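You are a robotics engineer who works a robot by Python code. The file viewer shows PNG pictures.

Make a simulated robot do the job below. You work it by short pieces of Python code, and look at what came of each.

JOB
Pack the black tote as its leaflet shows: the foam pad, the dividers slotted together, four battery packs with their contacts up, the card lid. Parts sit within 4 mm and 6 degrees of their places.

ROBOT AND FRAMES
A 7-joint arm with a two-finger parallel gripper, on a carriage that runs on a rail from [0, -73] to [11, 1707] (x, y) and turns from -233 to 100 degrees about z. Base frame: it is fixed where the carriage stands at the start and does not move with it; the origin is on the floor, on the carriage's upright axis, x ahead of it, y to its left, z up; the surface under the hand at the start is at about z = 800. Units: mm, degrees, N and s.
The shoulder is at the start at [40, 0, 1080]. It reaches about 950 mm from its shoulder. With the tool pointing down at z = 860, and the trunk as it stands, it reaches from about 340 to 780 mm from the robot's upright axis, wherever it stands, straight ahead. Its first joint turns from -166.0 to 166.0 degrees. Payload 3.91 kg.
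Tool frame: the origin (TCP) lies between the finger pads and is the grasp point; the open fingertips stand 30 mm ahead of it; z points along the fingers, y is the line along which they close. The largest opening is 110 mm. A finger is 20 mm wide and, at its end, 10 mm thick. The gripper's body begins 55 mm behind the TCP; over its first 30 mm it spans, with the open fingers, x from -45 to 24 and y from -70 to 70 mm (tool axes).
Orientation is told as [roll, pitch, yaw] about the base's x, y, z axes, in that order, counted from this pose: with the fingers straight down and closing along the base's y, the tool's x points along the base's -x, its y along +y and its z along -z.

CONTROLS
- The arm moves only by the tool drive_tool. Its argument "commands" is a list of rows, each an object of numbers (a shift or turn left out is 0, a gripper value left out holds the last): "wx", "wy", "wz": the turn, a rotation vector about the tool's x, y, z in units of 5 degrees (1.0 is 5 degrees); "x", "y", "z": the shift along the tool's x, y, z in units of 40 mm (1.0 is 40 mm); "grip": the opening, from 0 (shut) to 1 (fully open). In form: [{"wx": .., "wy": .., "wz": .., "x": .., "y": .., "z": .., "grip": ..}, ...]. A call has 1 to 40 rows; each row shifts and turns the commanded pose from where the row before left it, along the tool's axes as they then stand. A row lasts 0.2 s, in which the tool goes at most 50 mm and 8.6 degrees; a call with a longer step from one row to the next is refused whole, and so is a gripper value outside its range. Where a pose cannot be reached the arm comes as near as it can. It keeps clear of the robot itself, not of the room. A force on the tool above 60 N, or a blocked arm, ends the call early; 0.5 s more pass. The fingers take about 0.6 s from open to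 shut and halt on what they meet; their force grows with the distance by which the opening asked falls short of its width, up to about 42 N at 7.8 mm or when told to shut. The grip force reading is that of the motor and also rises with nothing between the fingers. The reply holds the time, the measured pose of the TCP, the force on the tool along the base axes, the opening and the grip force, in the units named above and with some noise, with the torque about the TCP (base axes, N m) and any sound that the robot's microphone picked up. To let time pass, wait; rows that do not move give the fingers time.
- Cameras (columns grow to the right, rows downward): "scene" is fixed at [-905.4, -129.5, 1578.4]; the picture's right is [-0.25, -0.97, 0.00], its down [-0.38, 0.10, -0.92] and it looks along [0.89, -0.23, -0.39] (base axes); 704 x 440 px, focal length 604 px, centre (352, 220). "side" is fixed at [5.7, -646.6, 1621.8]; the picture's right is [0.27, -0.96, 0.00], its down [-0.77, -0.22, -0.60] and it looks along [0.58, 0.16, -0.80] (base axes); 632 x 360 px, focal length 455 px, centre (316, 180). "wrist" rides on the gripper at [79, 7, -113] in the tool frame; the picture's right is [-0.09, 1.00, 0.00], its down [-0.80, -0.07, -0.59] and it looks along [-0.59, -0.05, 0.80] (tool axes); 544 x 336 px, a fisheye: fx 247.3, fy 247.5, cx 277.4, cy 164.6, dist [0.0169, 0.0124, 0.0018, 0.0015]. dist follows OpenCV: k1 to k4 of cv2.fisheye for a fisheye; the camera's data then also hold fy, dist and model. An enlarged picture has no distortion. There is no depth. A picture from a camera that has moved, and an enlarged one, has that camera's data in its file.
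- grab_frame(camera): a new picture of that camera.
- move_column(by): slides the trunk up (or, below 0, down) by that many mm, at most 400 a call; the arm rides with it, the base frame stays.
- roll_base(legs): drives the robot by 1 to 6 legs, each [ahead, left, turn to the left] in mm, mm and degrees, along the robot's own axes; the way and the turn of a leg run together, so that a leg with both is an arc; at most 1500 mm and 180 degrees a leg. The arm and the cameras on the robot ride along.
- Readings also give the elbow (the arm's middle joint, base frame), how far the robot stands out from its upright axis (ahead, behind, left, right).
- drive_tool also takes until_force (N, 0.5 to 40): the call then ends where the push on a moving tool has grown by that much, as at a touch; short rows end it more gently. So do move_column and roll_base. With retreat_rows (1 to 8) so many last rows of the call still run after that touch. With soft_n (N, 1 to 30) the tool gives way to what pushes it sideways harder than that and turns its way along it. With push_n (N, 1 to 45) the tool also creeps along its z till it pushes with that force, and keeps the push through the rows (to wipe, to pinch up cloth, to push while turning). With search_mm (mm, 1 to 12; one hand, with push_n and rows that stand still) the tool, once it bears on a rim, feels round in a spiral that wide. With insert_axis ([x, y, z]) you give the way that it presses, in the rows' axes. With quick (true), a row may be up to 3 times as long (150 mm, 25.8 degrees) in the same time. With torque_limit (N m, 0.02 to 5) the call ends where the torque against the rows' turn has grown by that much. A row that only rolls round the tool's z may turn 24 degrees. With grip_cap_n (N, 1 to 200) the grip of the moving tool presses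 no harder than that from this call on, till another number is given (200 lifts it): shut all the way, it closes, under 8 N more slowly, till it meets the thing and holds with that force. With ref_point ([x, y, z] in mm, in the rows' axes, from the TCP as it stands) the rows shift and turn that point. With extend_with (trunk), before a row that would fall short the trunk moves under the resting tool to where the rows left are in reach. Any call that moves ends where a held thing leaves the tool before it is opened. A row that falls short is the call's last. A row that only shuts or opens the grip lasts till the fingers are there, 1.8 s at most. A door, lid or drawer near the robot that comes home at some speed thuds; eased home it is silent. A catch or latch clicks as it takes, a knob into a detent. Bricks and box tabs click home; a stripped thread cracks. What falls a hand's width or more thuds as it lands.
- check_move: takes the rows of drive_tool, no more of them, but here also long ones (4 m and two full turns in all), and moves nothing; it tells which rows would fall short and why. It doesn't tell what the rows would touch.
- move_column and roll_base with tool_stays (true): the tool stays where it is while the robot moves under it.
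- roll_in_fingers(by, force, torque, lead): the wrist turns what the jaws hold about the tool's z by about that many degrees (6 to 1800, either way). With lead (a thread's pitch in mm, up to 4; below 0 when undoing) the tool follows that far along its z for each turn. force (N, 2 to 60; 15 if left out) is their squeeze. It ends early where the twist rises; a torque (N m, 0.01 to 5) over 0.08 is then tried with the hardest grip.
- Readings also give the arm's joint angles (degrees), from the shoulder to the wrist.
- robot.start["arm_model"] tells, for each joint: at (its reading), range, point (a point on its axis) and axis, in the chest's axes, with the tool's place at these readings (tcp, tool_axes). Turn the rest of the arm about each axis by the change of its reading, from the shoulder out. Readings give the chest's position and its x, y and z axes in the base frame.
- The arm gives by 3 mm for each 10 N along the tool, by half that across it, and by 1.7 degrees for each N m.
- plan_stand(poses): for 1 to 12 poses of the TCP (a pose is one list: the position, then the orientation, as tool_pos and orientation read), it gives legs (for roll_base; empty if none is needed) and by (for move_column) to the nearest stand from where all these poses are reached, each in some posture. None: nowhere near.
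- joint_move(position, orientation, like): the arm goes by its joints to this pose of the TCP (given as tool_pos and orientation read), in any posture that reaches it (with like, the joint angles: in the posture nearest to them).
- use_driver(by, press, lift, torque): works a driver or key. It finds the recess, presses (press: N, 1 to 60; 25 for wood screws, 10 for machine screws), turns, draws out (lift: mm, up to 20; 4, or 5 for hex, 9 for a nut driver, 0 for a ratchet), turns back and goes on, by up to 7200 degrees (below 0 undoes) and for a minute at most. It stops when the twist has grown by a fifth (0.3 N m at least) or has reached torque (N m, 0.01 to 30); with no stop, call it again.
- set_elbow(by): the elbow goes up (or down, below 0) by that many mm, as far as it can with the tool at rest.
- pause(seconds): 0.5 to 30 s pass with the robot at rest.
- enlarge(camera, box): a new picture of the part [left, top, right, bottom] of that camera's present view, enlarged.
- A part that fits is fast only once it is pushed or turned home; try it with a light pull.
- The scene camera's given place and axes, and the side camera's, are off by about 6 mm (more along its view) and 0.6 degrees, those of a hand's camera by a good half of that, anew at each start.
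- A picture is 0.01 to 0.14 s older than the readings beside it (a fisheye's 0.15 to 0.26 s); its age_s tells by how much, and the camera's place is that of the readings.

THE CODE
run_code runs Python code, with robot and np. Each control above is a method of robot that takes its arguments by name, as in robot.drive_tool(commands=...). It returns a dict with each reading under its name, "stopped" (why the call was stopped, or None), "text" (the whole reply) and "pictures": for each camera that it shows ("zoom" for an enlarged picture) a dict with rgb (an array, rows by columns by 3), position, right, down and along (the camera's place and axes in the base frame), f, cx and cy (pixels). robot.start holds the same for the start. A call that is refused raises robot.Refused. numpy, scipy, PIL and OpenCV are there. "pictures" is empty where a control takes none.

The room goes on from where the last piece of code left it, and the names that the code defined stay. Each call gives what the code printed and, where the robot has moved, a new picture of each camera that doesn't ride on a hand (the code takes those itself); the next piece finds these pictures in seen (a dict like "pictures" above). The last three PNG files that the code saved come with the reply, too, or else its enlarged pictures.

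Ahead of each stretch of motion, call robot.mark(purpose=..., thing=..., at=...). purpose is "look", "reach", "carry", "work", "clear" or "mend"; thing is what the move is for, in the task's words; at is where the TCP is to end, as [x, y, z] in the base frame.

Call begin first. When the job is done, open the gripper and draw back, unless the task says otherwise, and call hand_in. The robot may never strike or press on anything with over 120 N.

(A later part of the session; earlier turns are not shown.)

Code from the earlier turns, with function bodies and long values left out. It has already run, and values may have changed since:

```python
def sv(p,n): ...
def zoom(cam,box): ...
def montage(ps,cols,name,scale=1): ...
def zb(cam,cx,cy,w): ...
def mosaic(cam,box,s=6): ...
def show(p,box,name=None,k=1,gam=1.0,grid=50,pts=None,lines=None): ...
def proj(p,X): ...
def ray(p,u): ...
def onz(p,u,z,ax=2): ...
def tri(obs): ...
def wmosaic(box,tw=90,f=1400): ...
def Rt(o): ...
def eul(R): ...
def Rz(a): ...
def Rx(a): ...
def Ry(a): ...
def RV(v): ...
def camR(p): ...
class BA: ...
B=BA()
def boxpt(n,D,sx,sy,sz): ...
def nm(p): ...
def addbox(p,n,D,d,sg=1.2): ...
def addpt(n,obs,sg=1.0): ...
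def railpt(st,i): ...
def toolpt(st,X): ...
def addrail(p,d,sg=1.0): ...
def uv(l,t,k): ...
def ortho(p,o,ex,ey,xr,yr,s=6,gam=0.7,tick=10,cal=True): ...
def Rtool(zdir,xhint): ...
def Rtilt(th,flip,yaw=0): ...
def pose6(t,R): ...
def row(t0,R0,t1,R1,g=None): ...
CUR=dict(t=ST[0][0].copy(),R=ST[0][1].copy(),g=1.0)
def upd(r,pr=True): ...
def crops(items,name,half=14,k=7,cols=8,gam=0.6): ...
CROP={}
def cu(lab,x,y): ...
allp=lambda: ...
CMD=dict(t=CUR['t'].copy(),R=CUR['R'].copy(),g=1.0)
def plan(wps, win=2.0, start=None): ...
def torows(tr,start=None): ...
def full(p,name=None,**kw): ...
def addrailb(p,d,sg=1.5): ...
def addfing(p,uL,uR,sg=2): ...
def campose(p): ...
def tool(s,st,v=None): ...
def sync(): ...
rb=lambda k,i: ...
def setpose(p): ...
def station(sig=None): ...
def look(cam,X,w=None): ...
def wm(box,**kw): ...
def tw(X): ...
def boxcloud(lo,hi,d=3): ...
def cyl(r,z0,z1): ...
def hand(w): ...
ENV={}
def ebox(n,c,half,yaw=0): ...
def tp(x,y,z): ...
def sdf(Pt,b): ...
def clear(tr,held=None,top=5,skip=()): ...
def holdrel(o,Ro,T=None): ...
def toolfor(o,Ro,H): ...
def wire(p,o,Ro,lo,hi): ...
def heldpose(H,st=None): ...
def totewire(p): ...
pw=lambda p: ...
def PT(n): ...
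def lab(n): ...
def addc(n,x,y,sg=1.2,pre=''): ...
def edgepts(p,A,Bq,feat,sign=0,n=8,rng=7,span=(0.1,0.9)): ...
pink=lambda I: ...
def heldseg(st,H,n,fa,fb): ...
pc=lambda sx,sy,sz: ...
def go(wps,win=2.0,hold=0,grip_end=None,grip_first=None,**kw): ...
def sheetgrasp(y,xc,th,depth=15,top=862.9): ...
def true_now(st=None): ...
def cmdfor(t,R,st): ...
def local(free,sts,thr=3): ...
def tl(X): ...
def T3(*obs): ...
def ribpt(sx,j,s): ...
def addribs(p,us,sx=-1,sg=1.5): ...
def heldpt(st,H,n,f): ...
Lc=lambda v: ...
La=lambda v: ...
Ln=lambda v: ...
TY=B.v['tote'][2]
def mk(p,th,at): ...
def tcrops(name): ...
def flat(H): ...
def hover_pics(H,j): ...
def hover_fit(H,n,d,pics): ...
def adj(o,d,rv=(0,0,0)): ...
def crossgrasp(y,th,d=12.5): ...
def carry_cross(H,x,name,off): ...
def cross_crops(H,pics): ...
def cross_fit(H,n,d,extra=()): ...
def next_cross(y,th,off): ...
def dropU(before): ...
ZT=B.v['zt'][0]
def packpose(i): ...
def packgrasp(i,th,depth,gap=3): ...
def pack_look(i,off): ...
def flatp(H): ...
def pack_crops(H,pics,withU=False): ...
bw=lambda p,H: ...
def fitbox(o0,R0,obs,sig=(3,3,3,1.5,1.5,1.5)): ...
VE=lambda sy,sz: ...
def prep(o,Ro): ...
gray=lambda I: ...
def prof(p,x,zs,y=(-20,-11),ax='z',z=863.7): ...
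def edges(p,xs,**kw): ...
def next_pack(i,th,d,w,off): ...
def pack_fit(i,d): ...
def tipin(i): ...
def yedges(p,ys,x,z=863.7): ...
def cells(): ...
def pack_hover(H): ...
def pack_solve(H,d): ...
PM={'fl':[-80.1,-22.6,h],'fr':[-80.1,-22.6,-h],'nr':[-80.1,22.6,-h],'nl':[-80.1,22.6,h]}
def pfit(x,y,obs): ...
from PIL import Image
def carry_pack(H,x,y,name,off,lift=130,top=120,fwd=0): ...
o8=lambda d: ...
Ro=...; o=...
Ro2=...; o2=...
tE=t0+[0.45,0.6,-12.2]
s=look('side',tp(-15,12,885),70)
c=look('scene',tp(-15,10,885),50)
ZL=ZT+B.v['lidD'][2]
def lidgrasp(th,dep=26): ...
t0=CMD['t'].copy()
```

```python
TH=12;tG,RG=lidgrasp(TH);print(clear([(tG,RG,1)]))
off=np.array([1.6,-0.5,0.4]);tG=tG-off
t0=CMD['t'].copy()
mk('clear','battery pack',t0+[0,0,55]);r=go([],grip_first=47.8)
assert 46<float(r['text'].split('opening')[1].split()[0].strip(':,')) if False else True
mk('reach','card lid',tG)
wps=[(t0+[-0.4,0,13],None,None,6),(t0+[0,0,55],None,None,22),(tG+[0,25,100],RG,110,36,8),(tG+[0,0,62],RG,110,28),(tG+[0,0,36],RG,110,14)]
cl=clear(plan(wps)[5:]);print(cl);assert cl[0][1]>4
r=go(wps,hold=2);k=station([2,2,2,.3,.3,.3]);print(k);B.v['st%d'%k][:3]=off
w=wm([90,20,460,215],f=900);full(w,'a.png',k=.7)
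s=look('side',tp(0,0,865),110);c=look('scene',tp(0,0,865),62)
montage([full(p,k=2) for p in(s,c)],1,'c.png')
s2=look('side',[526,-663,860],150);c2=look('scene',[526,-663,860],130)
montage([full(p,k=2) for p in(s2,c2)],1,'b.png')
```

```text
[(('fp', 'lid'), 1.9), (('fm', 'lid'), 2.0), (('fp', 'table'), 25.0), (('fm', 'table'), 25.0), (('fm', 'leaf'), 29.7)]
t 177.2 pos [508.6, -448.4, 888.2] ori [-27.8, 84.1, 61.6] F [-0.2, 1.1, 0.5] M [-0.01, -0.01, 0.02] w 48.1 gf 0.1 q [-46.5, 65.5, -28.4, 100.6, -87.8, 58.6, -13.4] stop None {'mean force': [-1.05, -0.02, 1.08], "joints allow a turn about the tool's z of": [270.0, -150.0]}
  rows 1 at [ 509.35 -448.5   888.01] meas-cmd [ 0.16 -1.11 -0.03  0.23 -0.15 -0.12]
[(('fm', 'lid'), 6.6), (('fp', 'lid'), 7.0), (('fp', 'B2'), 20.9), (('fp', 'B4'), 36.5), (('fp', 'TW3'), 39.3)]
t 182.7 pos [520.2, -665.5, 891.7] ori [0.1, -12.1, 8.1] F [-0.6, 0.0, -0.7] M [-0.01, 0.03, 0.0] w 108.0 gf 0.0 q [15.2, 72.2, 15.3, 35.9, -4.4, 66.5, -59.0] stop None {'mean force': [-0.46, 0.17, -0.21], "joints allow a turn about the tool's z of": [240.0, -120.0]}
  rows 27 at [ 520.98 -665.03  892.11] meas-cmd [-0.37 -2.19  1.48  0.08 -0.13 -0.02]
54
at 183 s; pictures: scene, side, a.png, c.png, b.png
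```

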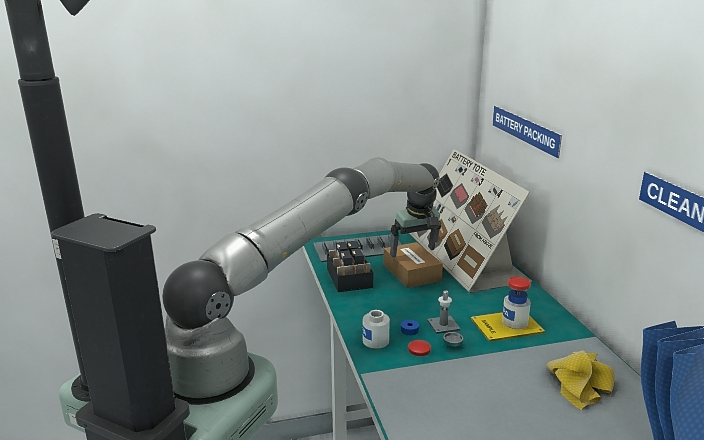

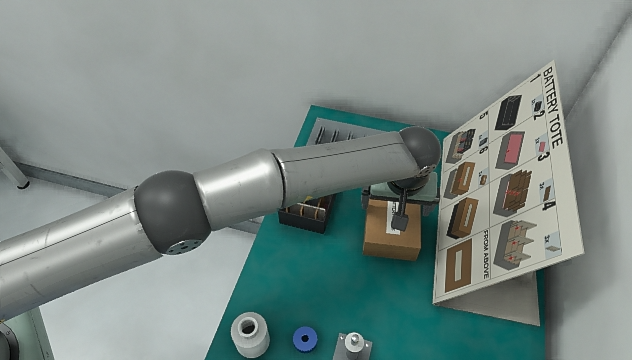

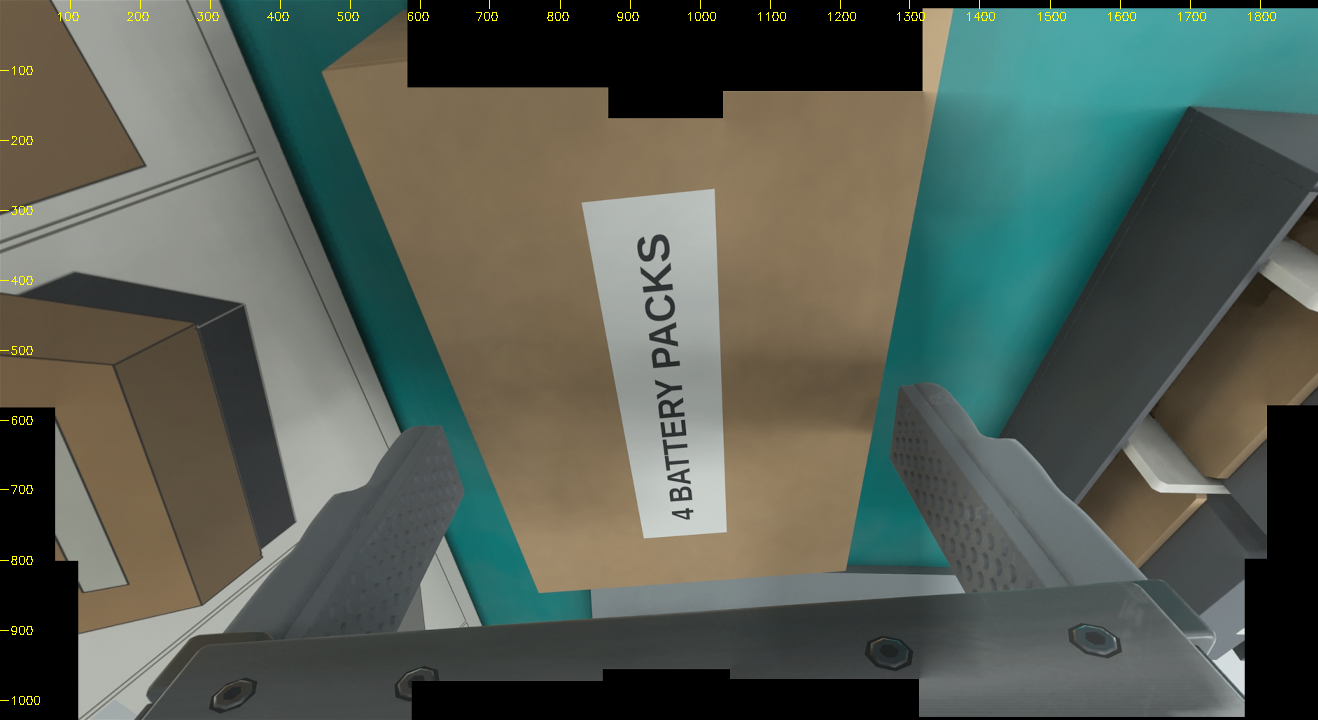

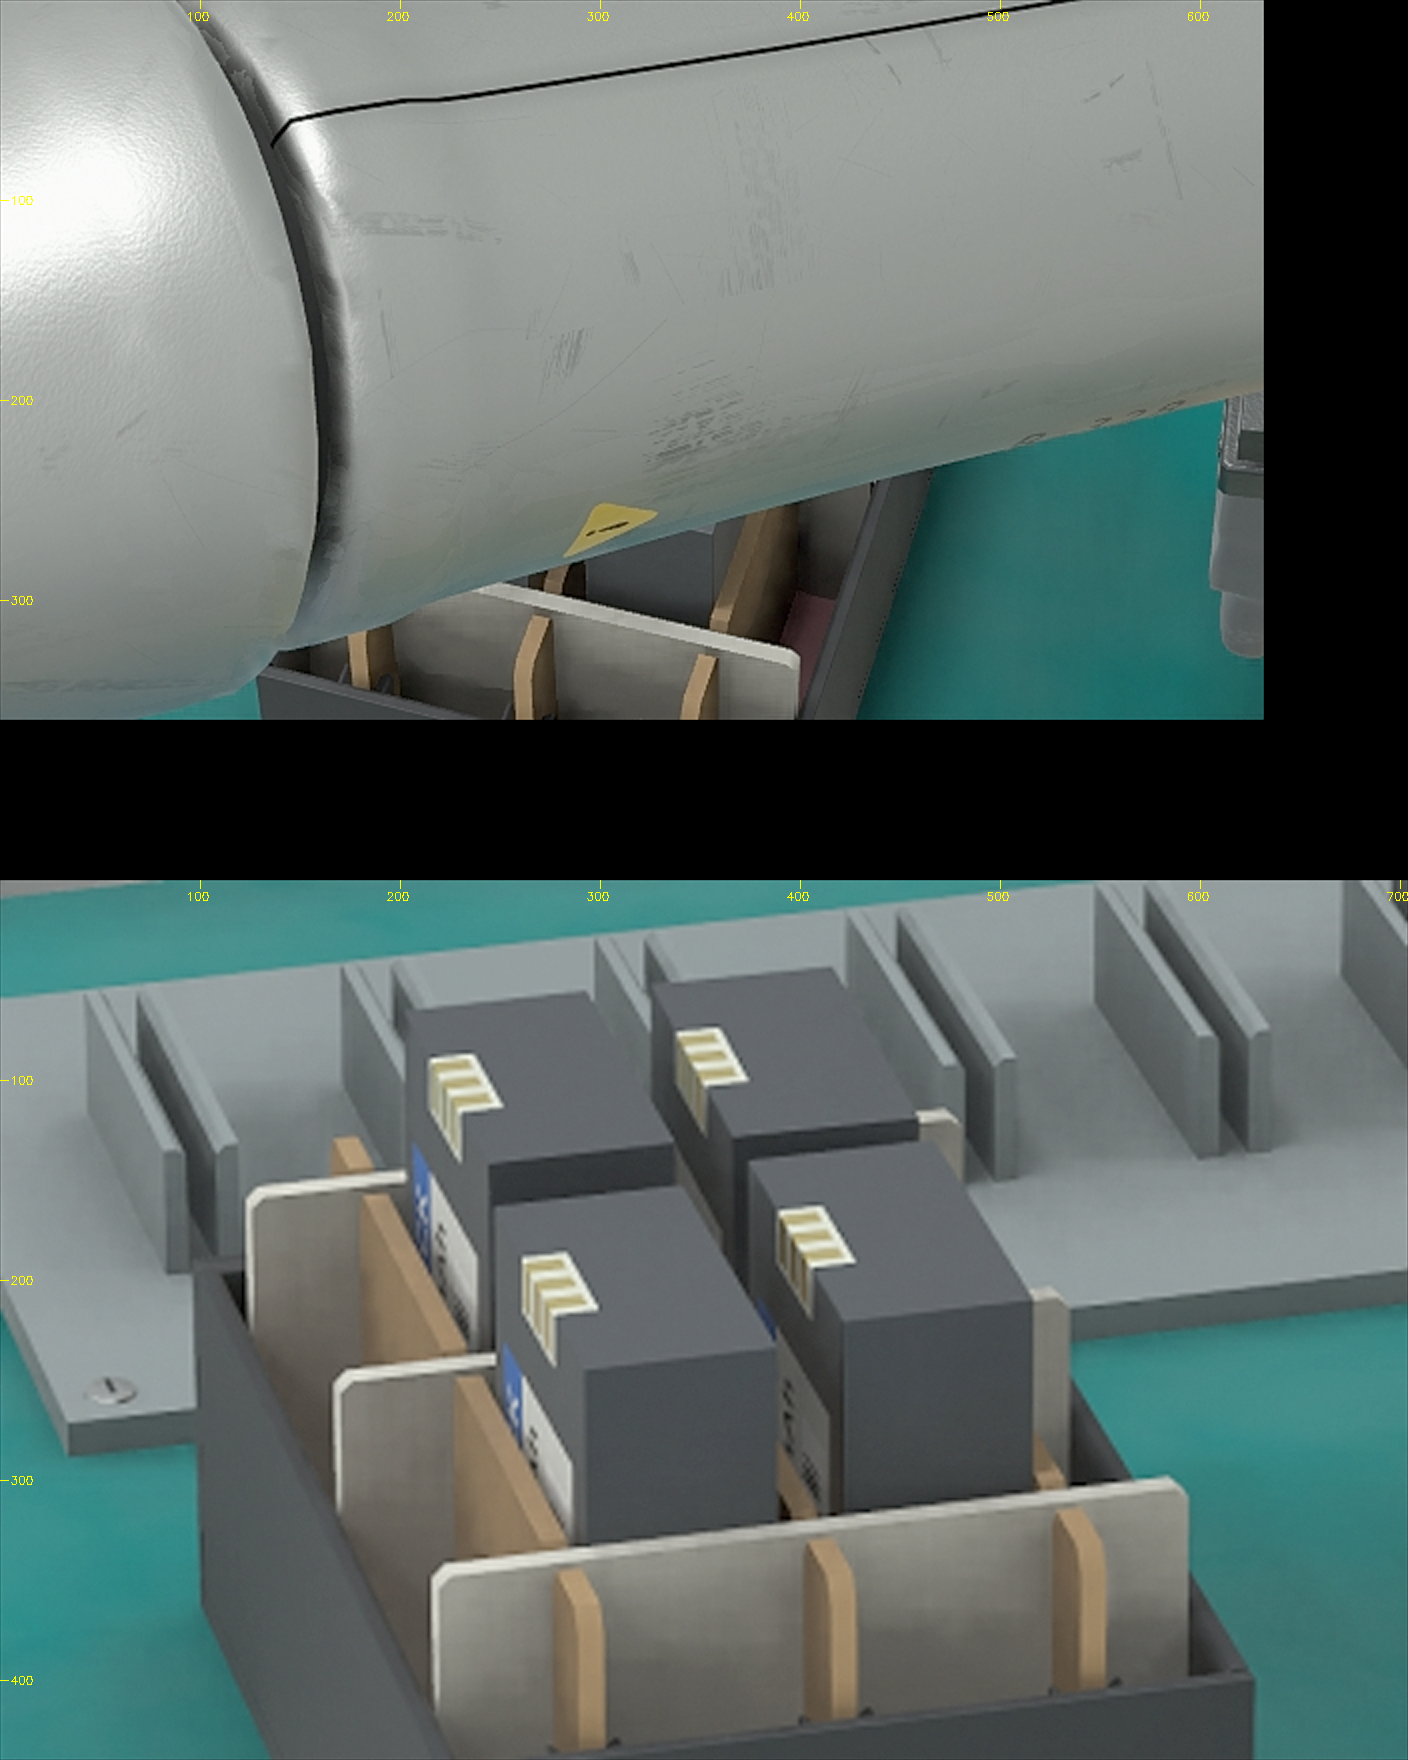

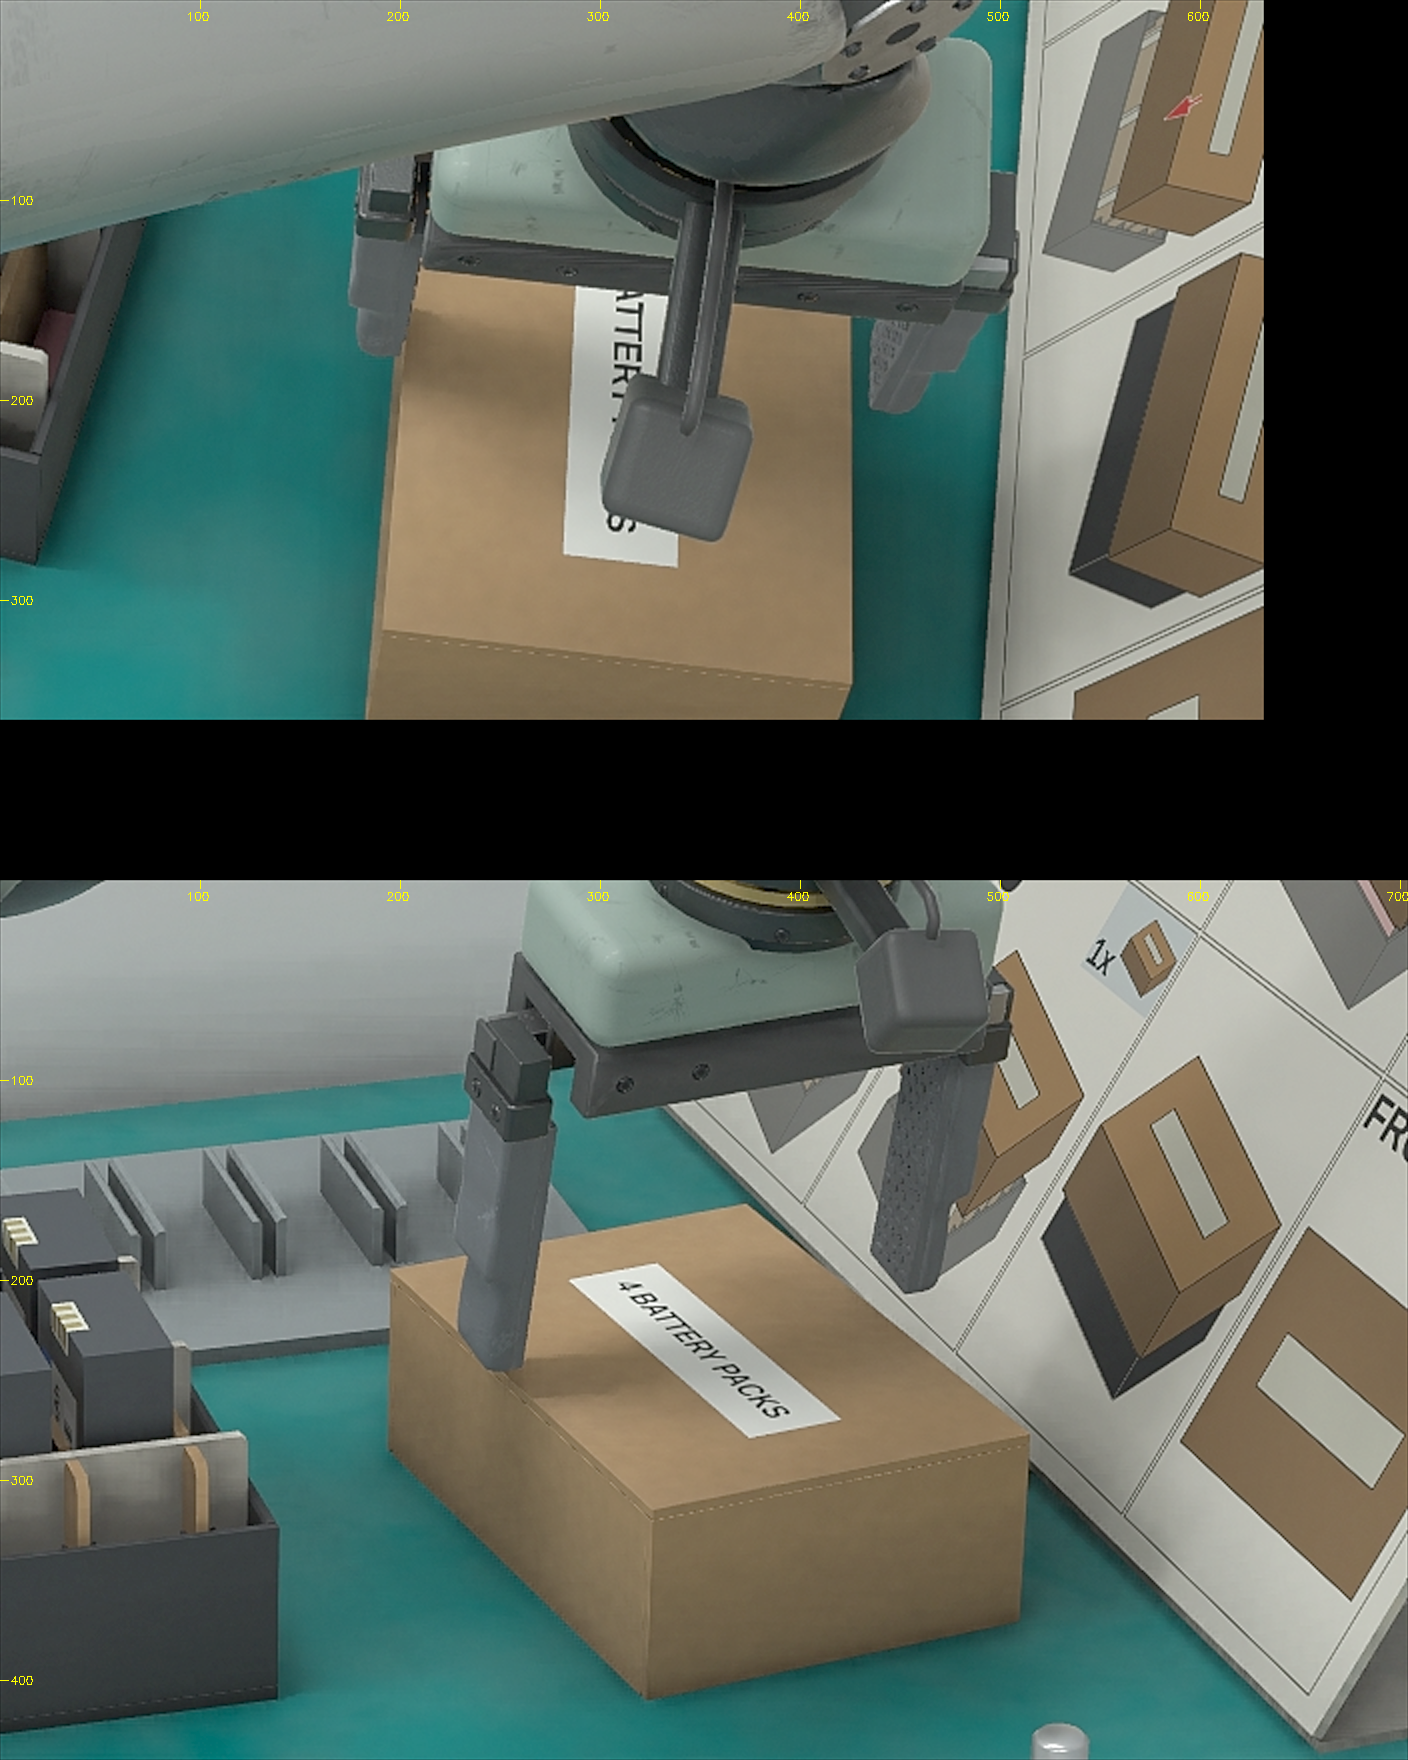

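```python
r=robot.grab_frame(camera='wrist')
Image.fromarray(r['pictures']['wrist']['rgb']).resize((1088,672)).save('c.png')
wt=look('wrist',tp(0,-5,865),130);full(wt,'a.png',k=2.4);print(wt['rgb'].shape)
k=CUR['st']
crops([('wlid.'+m,w,PT(('lid',m))) for m in('fl','fr','nr')]+[('Slid.'+m,s2,PT(('lid',m))) for m in('nl','nr')]+[('Clid.'+m,c2,PT(('lid',m))) for m in('fl','fr','nl','nr','nlb','nrb')]+[('Sr%d'%j,s2,railpt(k,j)(B.v)) for j in (0,1,2,3)]+[('Cr%d'%j,c2,railpt(k,j)(B.v)) for j in (2,3)],'b.png',half=16,k=7,cols=6)
```

```text
(544, 544, 3)
at 183 s; pictures: c.png, a.png, b.png
```

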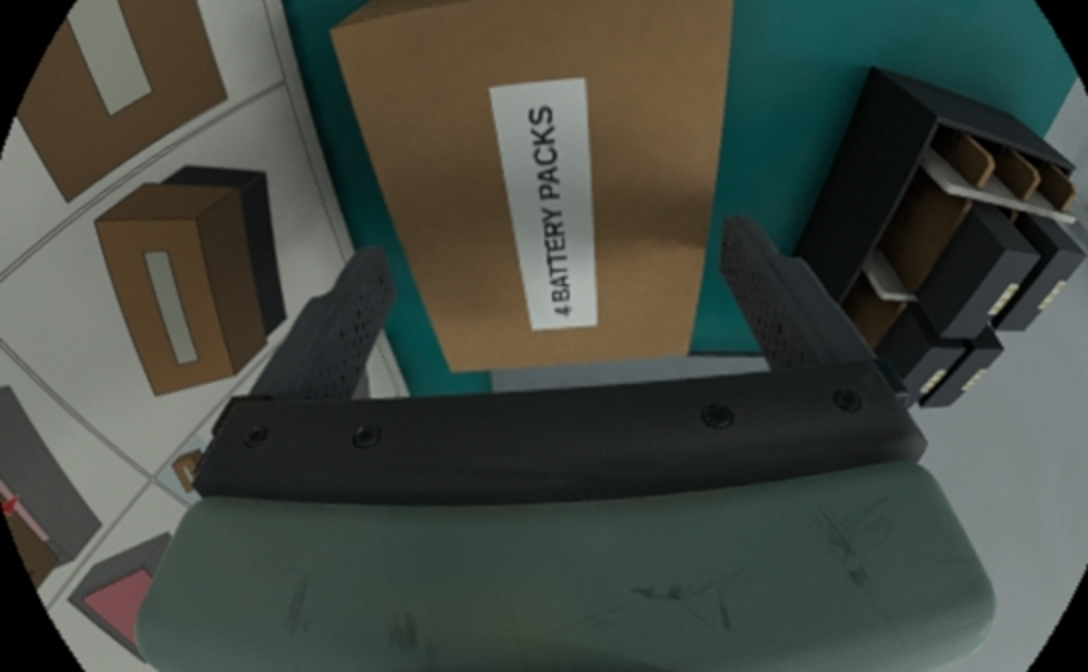

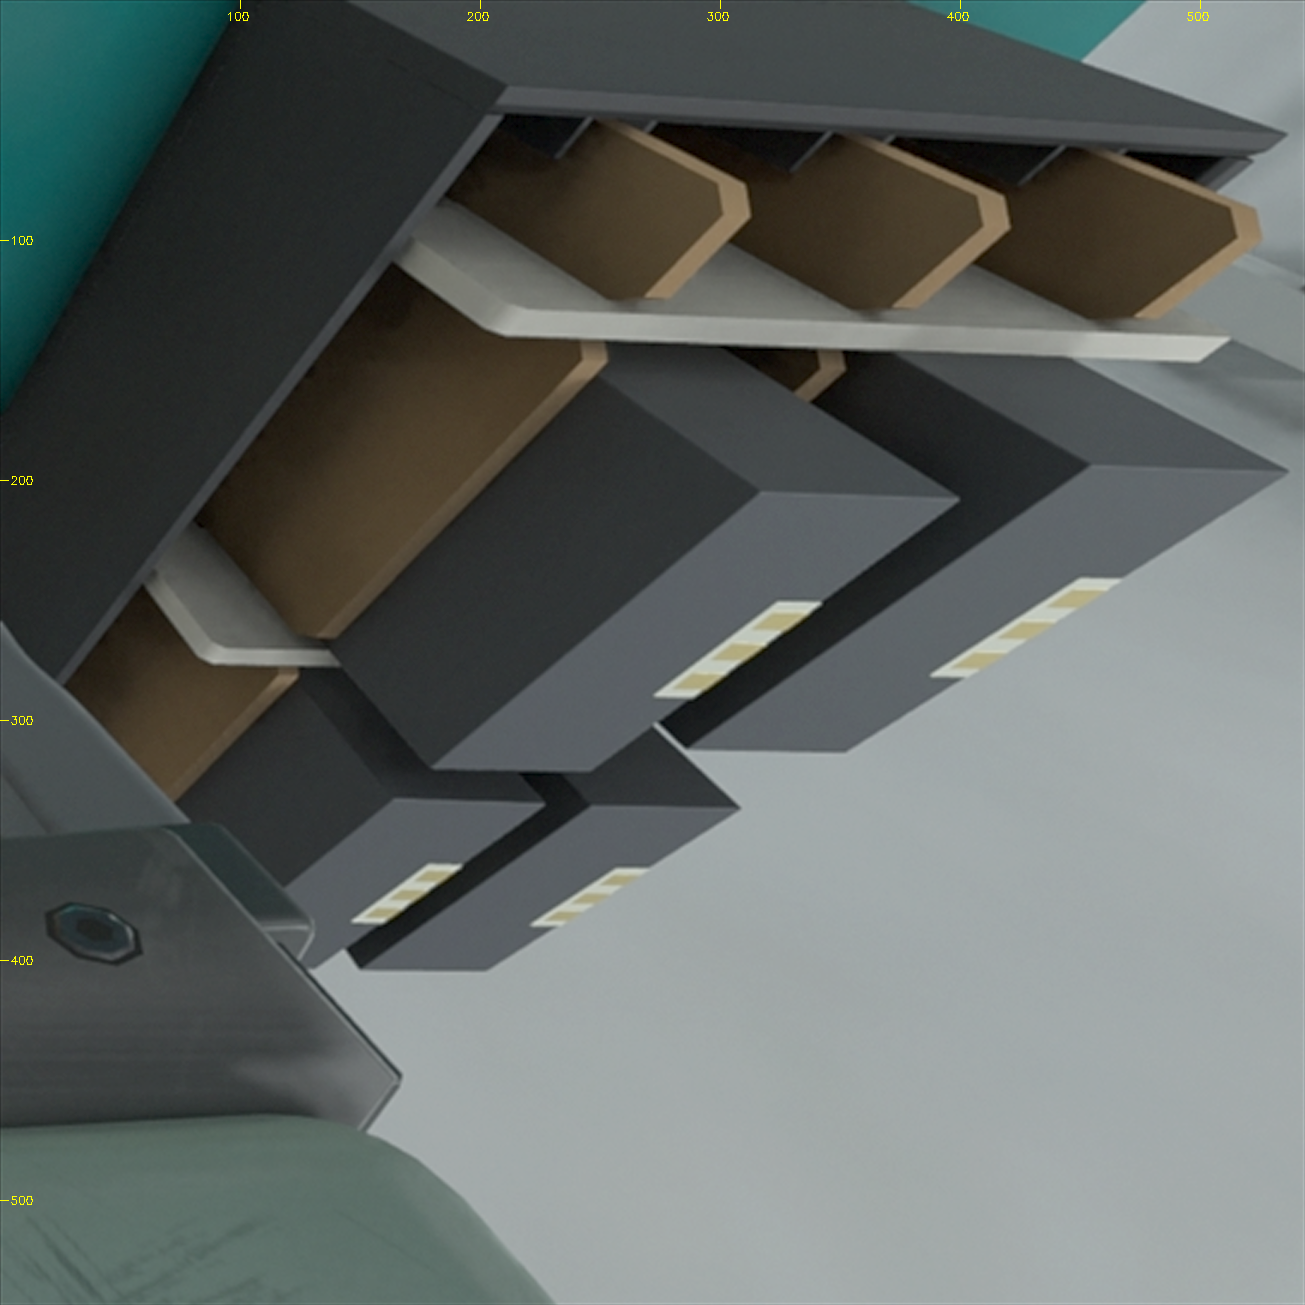

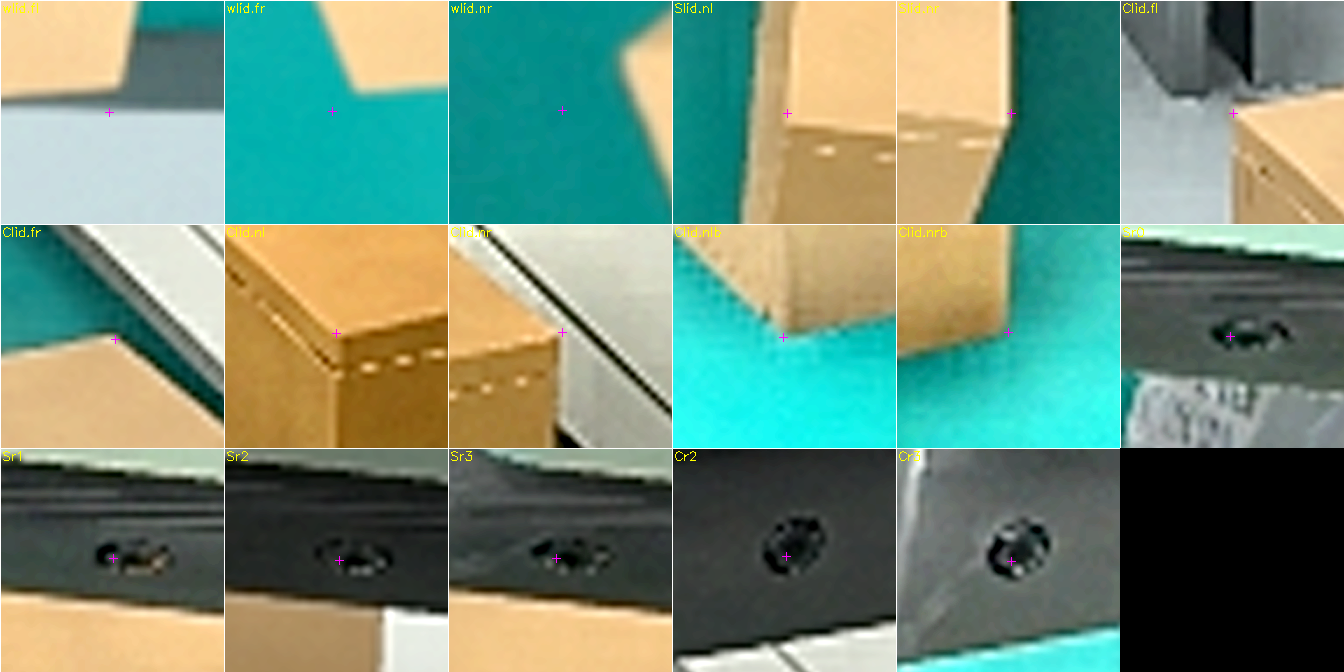

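```python
for key,u in {'wlid.fl':(123,88),'wlid.fr':(355,94),'wlid.nr':(619,50),'Slid.nl':(787,128),'Slid.nr':(1010,124),'Clid.fl':(1232,115),'Clid.fr':(111,335),'Clid.nl':(341,339),'Clid.nr':(559,338),'Clid.nlb':(786,337),'Clid.nrb':(1009,332)}.items():
    addbox(CROP[key][0],'lid','lidD',{key.split('.')[1]:cu(key,*u)},1.0)
for key,u in {'Sr0':(1249,332),'Sr1':(133,556),'Sr2':(355,557),'Sr3':(571,554),'Cr2':(795,545),'Cr3':(1019,548)}.items(): addrail(CROP[key][0],{int(key[2]):cu(key,*u)},1.0)
B.solve(['st54','lid','lidD'],4);B.rep('st54','lid','lidD')
WQ={'2':{'nr':(760,491),'nl':(960,498),'fr':(433,769),'fl':(590,772)},'4':{'nr':(1091,464),'nl':(1290,469),'fr':(686,750),'fl':(846,752)},'1':{'nr':(393,798),'nl':(546,803),'fl':(312,968)},'3':{'nr':(590,804),'nl':(741,807),'fr':(358,969),'fl':(487,971)},'T':{'nr':(508,86),'nl':(1287,132)}}
CQ={'2':{'fl':(748,1159),'fr':(933,1141),'nr':(1032,1301),'nl':(844,1321)},'4':{'fl':(495,1208),'fr':(679,1186),'nr':(775,1346),'nl':(585,1370)},'1':{'fl':(651,985),'fr':(832,966),'nr':(918,1118),'nl':(733,1135)},'3':{'fl':(406,1011),'fr':(586,990),'nr':(674,1142),'nl':(490,1163)},'T':{'nr':(1255,1676)}}
for n in '1234T':
    X={m:T3((wt,np.array(u)/2.4),(c,(np.array(CQ[n][m])-[0,880])/2)) for m,u in WQ[n].items() if m in CQ[n]}
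    print(n,X)
    if n!='T': print('   top centre',(X['nr']+X['fl'])/2)
```

```text
cost 351.049739204979 n 1801
  big f3 [ 1.76 -4.86]
  big ('wrist14_28', 'tote', 'nr') [-0.42  4.88]
  big ('wrist20_38', 'scr') [ 6.8 -3. ]
  big ('wrist35_65', 'p5', 'nl') [ 8.25 16.51]
  big ('wrist35_65', 'p5', 'nlb') [ 6.91 17.26]
st54 [ 1.96 -1.3   0.99  0.04 -0.04  0.09] +- [0.19 0.13 0.24 0.1  0.09 0.09]
lid [ 526.36 -662.81    8.12] +- [0.14 0.1  0.06]
lidD [149.71 105.63  52.73] +- [0.19 0.16 0.14]
1 {'nr': array([  4.86, -27.91, 885.87,   0.31]), 'nl': array([  5.11,  -5.15, 886.11,   0.41]), 'fl': array([ 50.39,  -5.98, 885.9 ,   0.36])}
   top centre [ 27.63 -16.94 885.88   0.33]
2 {'nr': array([-46.72, -28.17, 885.6 ,   0.24]), 'nl': array([-46.88,  -5.54, 885.81,   0.3 ]), 'fr': array([ -1.96, -27.92, 886.1 ,   0.12]), 'fl': array([ -1.86,  -5.24, 886.17,   0.33])}
   top centre [-24.29 -16.71 885.89   0.28]
3 {'nr': array([  5.48,   2.01, 885.84,   0.43]), 'nl': array([  5.26,  24.63, 885.93,   0.39]), 'fr': array([ 50.4 ,   2.18, 886.08,   0.44]), 'fl': array([ 49.91,  24.89, 886.28,   0.29])}
   top centre [ 27.69  13.45 886.06   0.36]
4 {'nr': array([-51.43,   3.82, 885.76,   0.41]), 'nl': array([-51.74,  26.49, 885.65,   0.4 ]), 'fr': array([ -6.42,   4.33, 885.87,   0.31]), 'fl': array([ -6.89,  26.84, 885.94,   0.29])}
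   top centre [-29.16  15.33 885.85   0.35]
T {'nr': array([-71.15, -48.6 , 846.12,   0.31])}
at 183 s; pictures: none, as the robot has not moved
```

```python
ZL=ZT+B.v['lidD'][2]
tG,RG=cmdfor(*lidgrasp(TH),54);tG=tG+[0,-0.3,0];print(tG-CMD['t'])
mk('reach','card lid',tG)
t0=CMD['t'].copy();t1=np.r_[tG[:2],t0[2]-4]
tr=[(t0+(t1-t0)*f,RG,g/110) for f,g in((.25,104),(.5,104),(.75,110),(1,110))]
r=upd(robot.drive_tool(commands=torows(tr)));sync();CMD.update(t=t1,R=RG,g=1.0)
k=station([2,2,2,.3,.3,.3]);B.v['st%d'%k][:]=B.v['st54']
w=wm([150,60,400,200],f=1000);full(w,'a.png',k=.9)
c2=look('scene',[526,-663,855],80);full(c2,'b.png',k=2)
```

```text
[ -0.44   0.53 -36.65]
t 183.8 pos [519.1, -663.5, 887.7] ori [0.1, -12.1, 8.1] F [0.2, 0.8, 0.6] M [0.01, 0.02, 0.01] w 110.0 gf 0.1 q [15.4, 72.2, 15.2, 36.7, -4.4, 65.8, -59.0] stop None {"joints allow a turn about the tool's z of": [240.0, -120.0]}
at 184 s; pictures: scene, side, a.png, b.png
```

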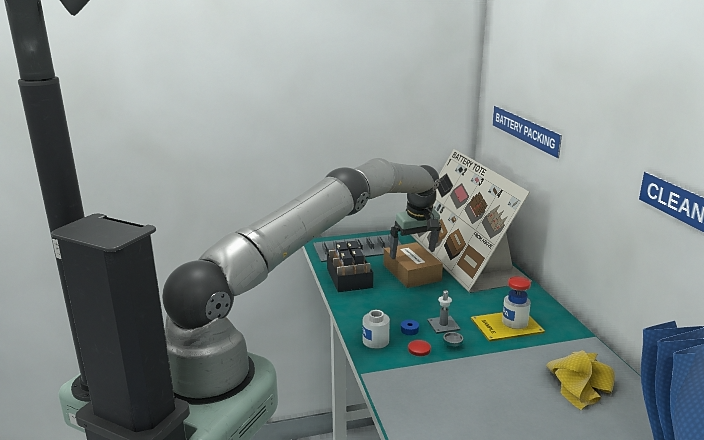

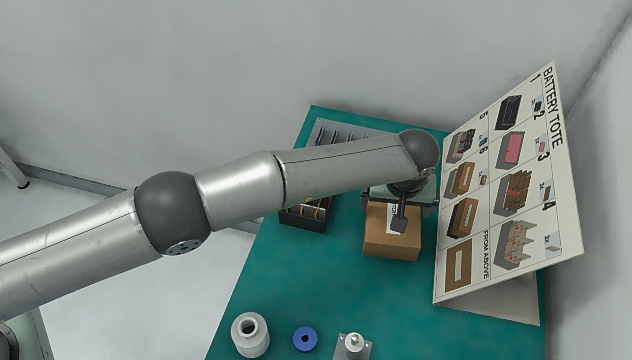

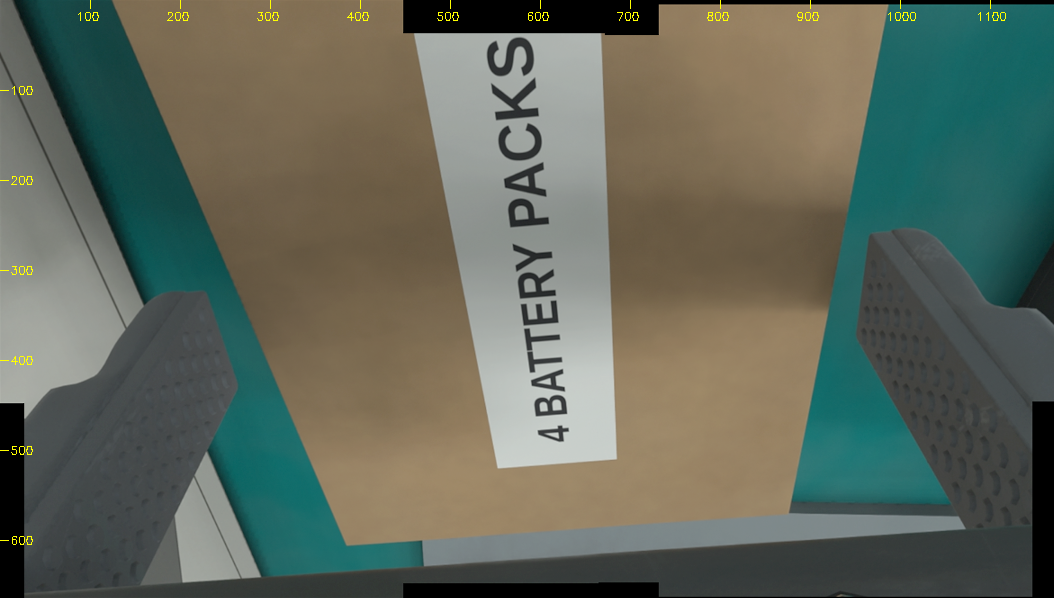

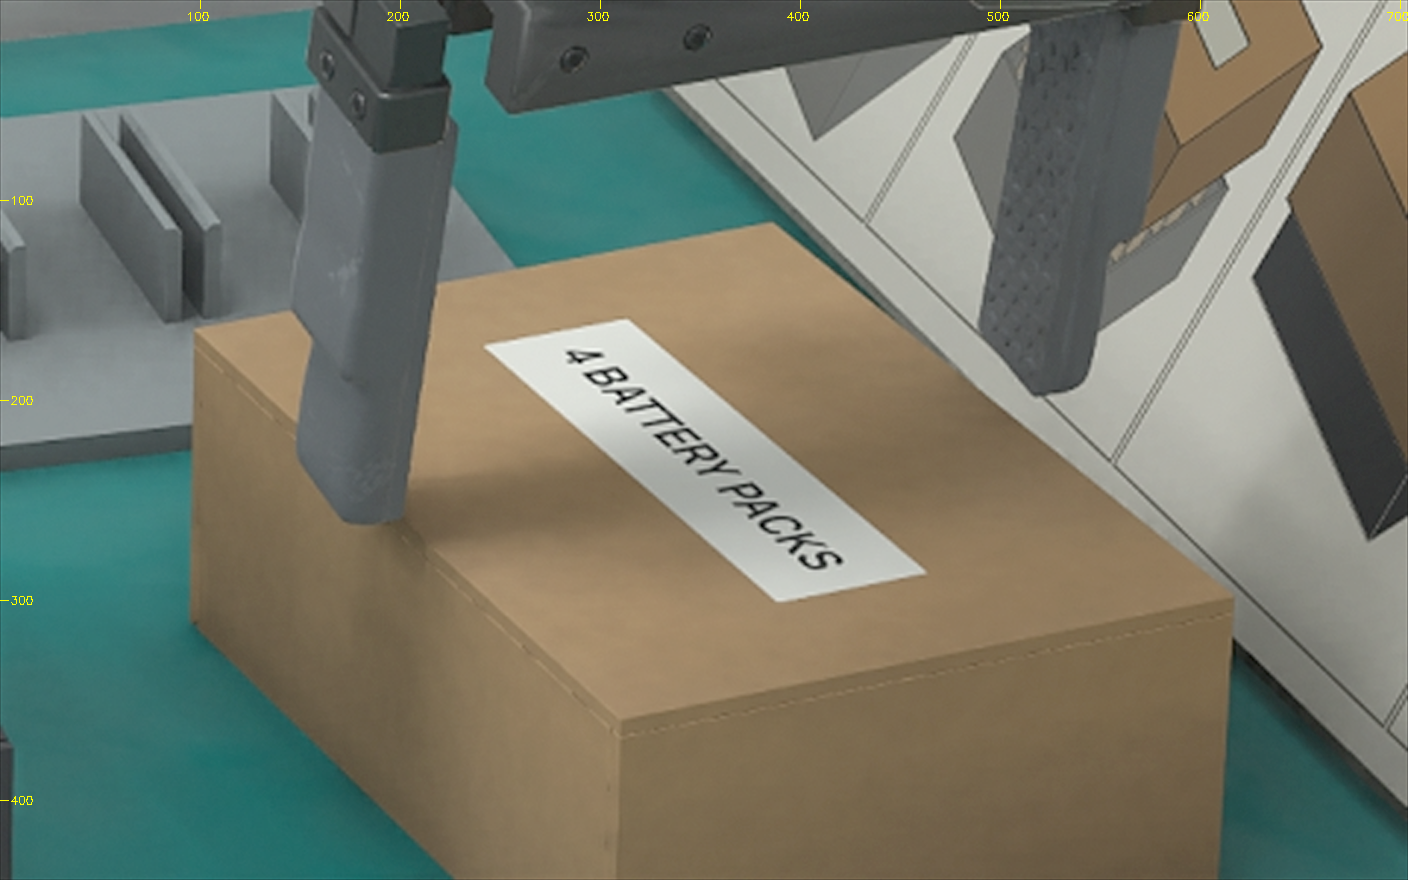

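```python
r=go([(t1+[0,0,-8],None,None,4),(tG,RG,None,6)],win=1.5,hold=1,until_force=5)
assert not r['stopped']
r=go([],grip_end=0,grip_cap_n=15)
k=station([2,2,2,.3,.3,.3]);B.v['st%d'%k][:]=B.v['st54']
w=wm([120,20,420,200],f=900);full(w,'a.png',k=.7)
s2=look('side',[526,-663,850],160);c2=look('scene',[526,-663,850],130)
crops([('wlid.'+m,w,PT(('lid',m))) for m in('fl','fr')]+[('Slid.'+m,s2,PT(('lid',m))) for m in('nl','nr')]+[('Clid.'+m,c2,PT(('lid',m))) for m in('fl','fr','nl','nr','nlb','nrb')]+[('Sr%d'%j,s2,railpt(k,j)(B.v)) for j in (0,1,2,3)]+[('Cr%d'%j,c2,railpt(k,j)(B.v)) for j in (2,3)],'b.png',half=16,k=7,cols=6)
sT,cT=tcrops('c.png')
```

```text
t 185.8 pos [519.5, -663.1, 853.0] ori [0.1, -12.1, 8.1] F [0.8, -0.3, -0.5] M [-0.01, 0.01, -0.01] w 110.0 gf 0.2 q [15.3, 74.7, 15.1, 37.0, -4.4, 63.0, -59.4] stop None {"joints allow a turn about the tool's z of": [240.0, -120.0]}
  rows 9 at [ 519.08 -663.01  853.11] meas-cmd [-1.82 -0.7  -0.87  0.07 -0.11  0.11]
t 186.6 pos [519.5, -663.0, 853.2] ori [0.1, -12.1, 8.1] F [0.2, 0.3, 1.0] M [0.01, 0.0, 0.0] w 105.4 gf 12.7 q [15.3, 74.7, 15.1, 36.9, -4.4, 63.1, -59.4] stop None {'mean force': [-0.33, -0.19, -0.06], "joints allow a turn about the tool's z of": [240.0, -120.0]}
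  rows 1 at [ 519.09 -662.99  853.32] meas-cmd [-1.82 -0.68 -0.66  0.09 -0.12  0.12]
at 187 s; pictures: scene, side, a.png, b.png, c.png
```

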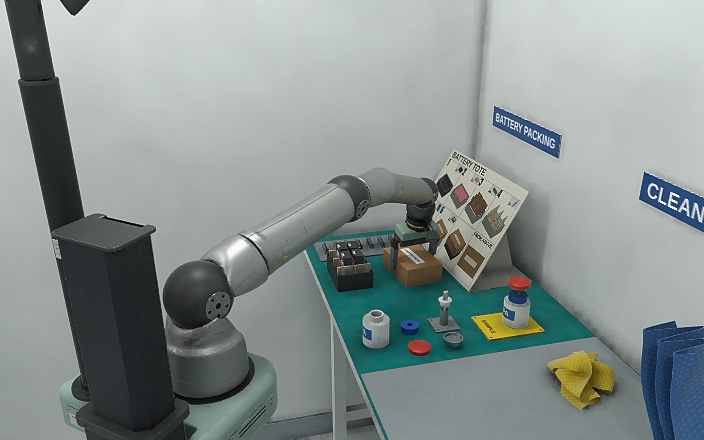

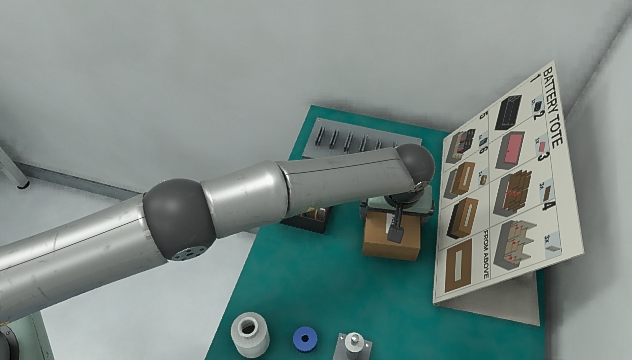

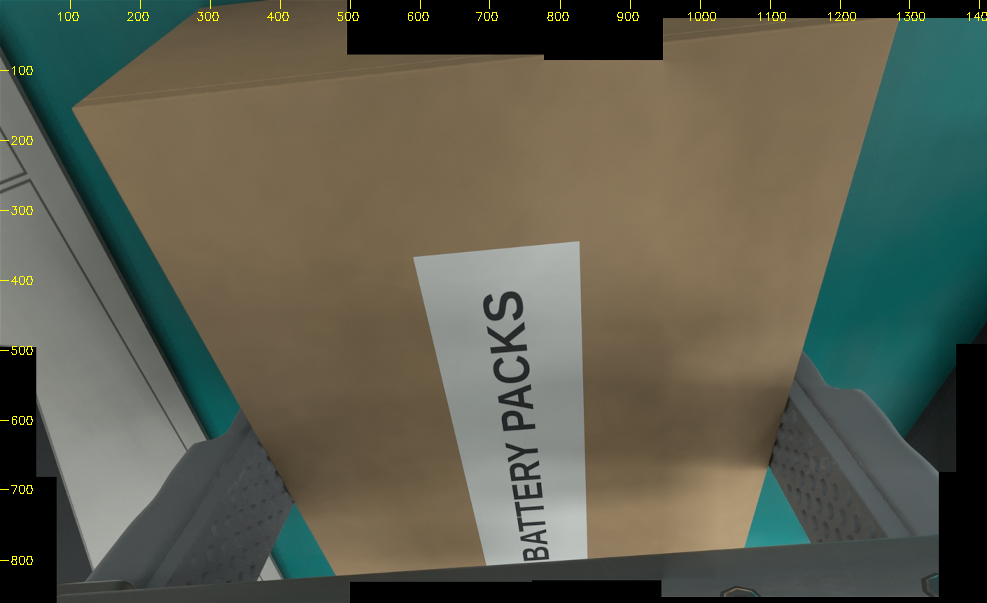

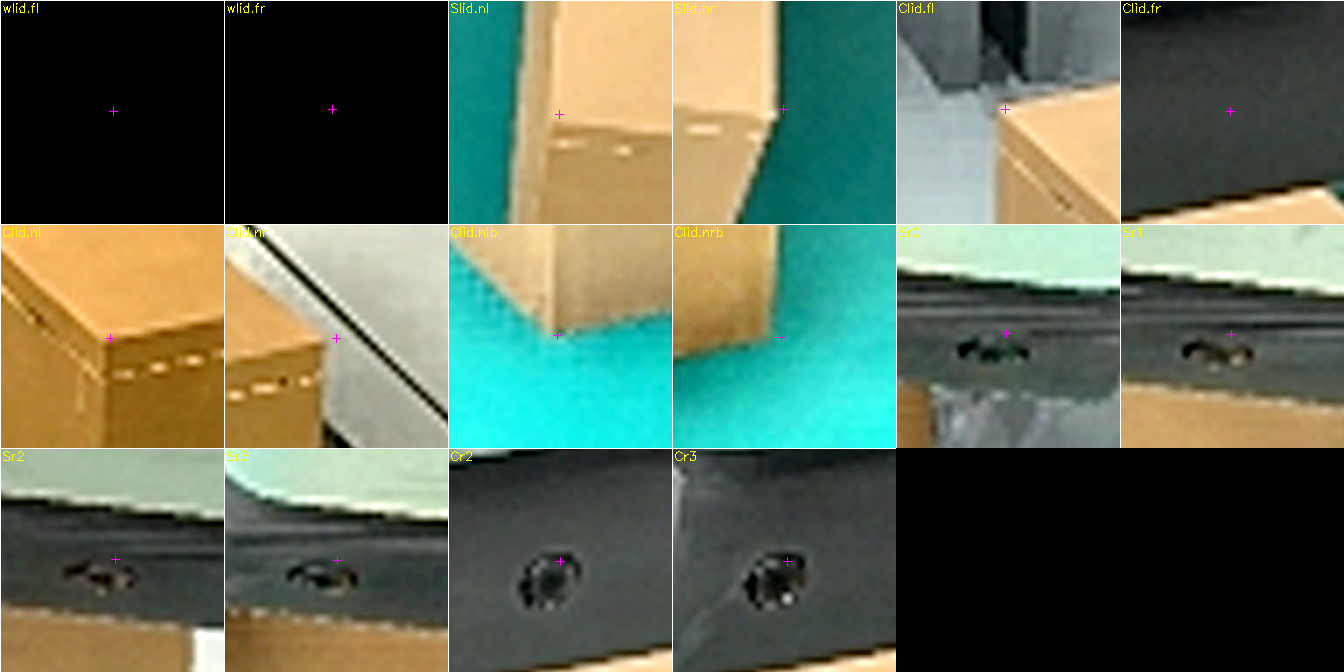

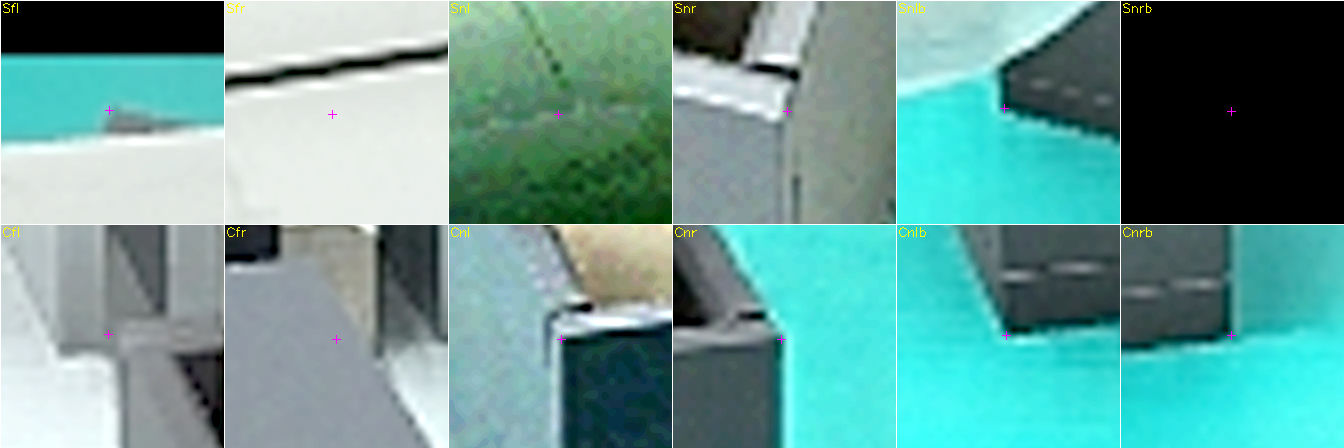

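```python
k=CUR['st']
for key,u in {'Sr0':(993,352),'Sr1':(1218,353),'Sr2':(99,577),'Sr3':(323,579),'Cr2':(549,581),'Cr3':(775,580)}.items(): addrail(CROP[key][0],{int(key[2]):cu(key,*u)},1.0)
local(['st%d'%k],[k])
lv=B.v['lid'];LDm=B.v['lidD']
HL=holdrel(np.array([lv[0]-0.2,lv[1]+0.55,ZT]),Rz(lv[2]),true_now(k));print(HL)
off=np.array([2.0,-0.3,0.3])
tE,RE=toolfor(tp(-0.35,-0.15,835.3),Rz(-0.4),HL);tE=tE-off;t0=CMD['t'].copy();print(t0,tE)
ENV.pop('lid',None)
a,b,hh=LDm[0]/2,LDm[1]/2,LDm[2]
lidc=np.vstack([boxcloud([-a,-b,0],[a,-b+2,hh]),boxcloud([-a,b-2,0],[a,b,hh]),boxcloud([-a,-b,0],[-a+2,b,hh]),boxcloud([a-2,-b,0],[a,b,hh])])@HL[1].T+HL[0]
wps=[(t0+[0,6,45],None,None,20),(t0+[2,38,112],None,None,32),(tE+[0,0,75],RE,None,32),(tE+[0,0,42],None,None,14),(tE+[0,0,17],None,None,11)]
tr=plan(wps);print(len(tr),clear(tr[2:-6],(lidc,105.4)),clear(tr[-6:],(lidc,105.4)),robot.check_move(commands=torows(tr+[(tE,RE,0)]))['text'])
print(np.array([t for t,_,_ in tr]))
```

```text
cost 0.9158591089669168 n 18
st56 [ 0.98 -0.63 -0.09 -0.    0.02 -0.03] +- [0.57 0.39 0.58 0.27 0.3  0.25]
(array([ 7.19,  0.11, 54.98]), array([[-0.98,  0.  , -0.21],
       [ 0.  ,  1.  , -0.  ],
       [ 0.21, -0.  , -0.98]]))
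[ 520.9  -662.3   853.98] [ 533.6  -485.37  890.28]
16 [(('held', 'B4'), 23.5), (('held', 'B1'), 23.9), (('held', 'B3'), 23.9), (('held', 'B2'), 24.2), (('held', 'table'), 39.2)] [(('held', 'TL3'), 3.4), (('held', 'TL2'), 3.5), (('held', 'TL1'), 3.6), (('held', 'wf'), 4.1), (('held', 'wr'), 4.1)] every row is in reach
[[ 520.9  -661.64  858.93]
 [ 520.9  -659.79  872.81]
 [ 521.   -655.92  893.11]
 [ 521.48 -647.22  917.38]
 [ 522.32 -633.82  944.36]
 [ 523.76 -613.57  961.52]
 [ 525.91 -585.27  965.79]
 [ 528.3  -554.22  965.63]
 [ 530.69 -523.16  965.47]
 [ 532.67 -497.43  963.  ]
 [ 533.55 -485.99  954.33]
 [ 533.6  -485.37  941.1 ]
 [ 533.6  -485.37  928.75]
 [ 533.6  -485.37  917.72]
 [ 533.6  -485.37  910.02]
 [ 533.6  -485.37  907.28]]
at 187 s; pictures: scene, side
```

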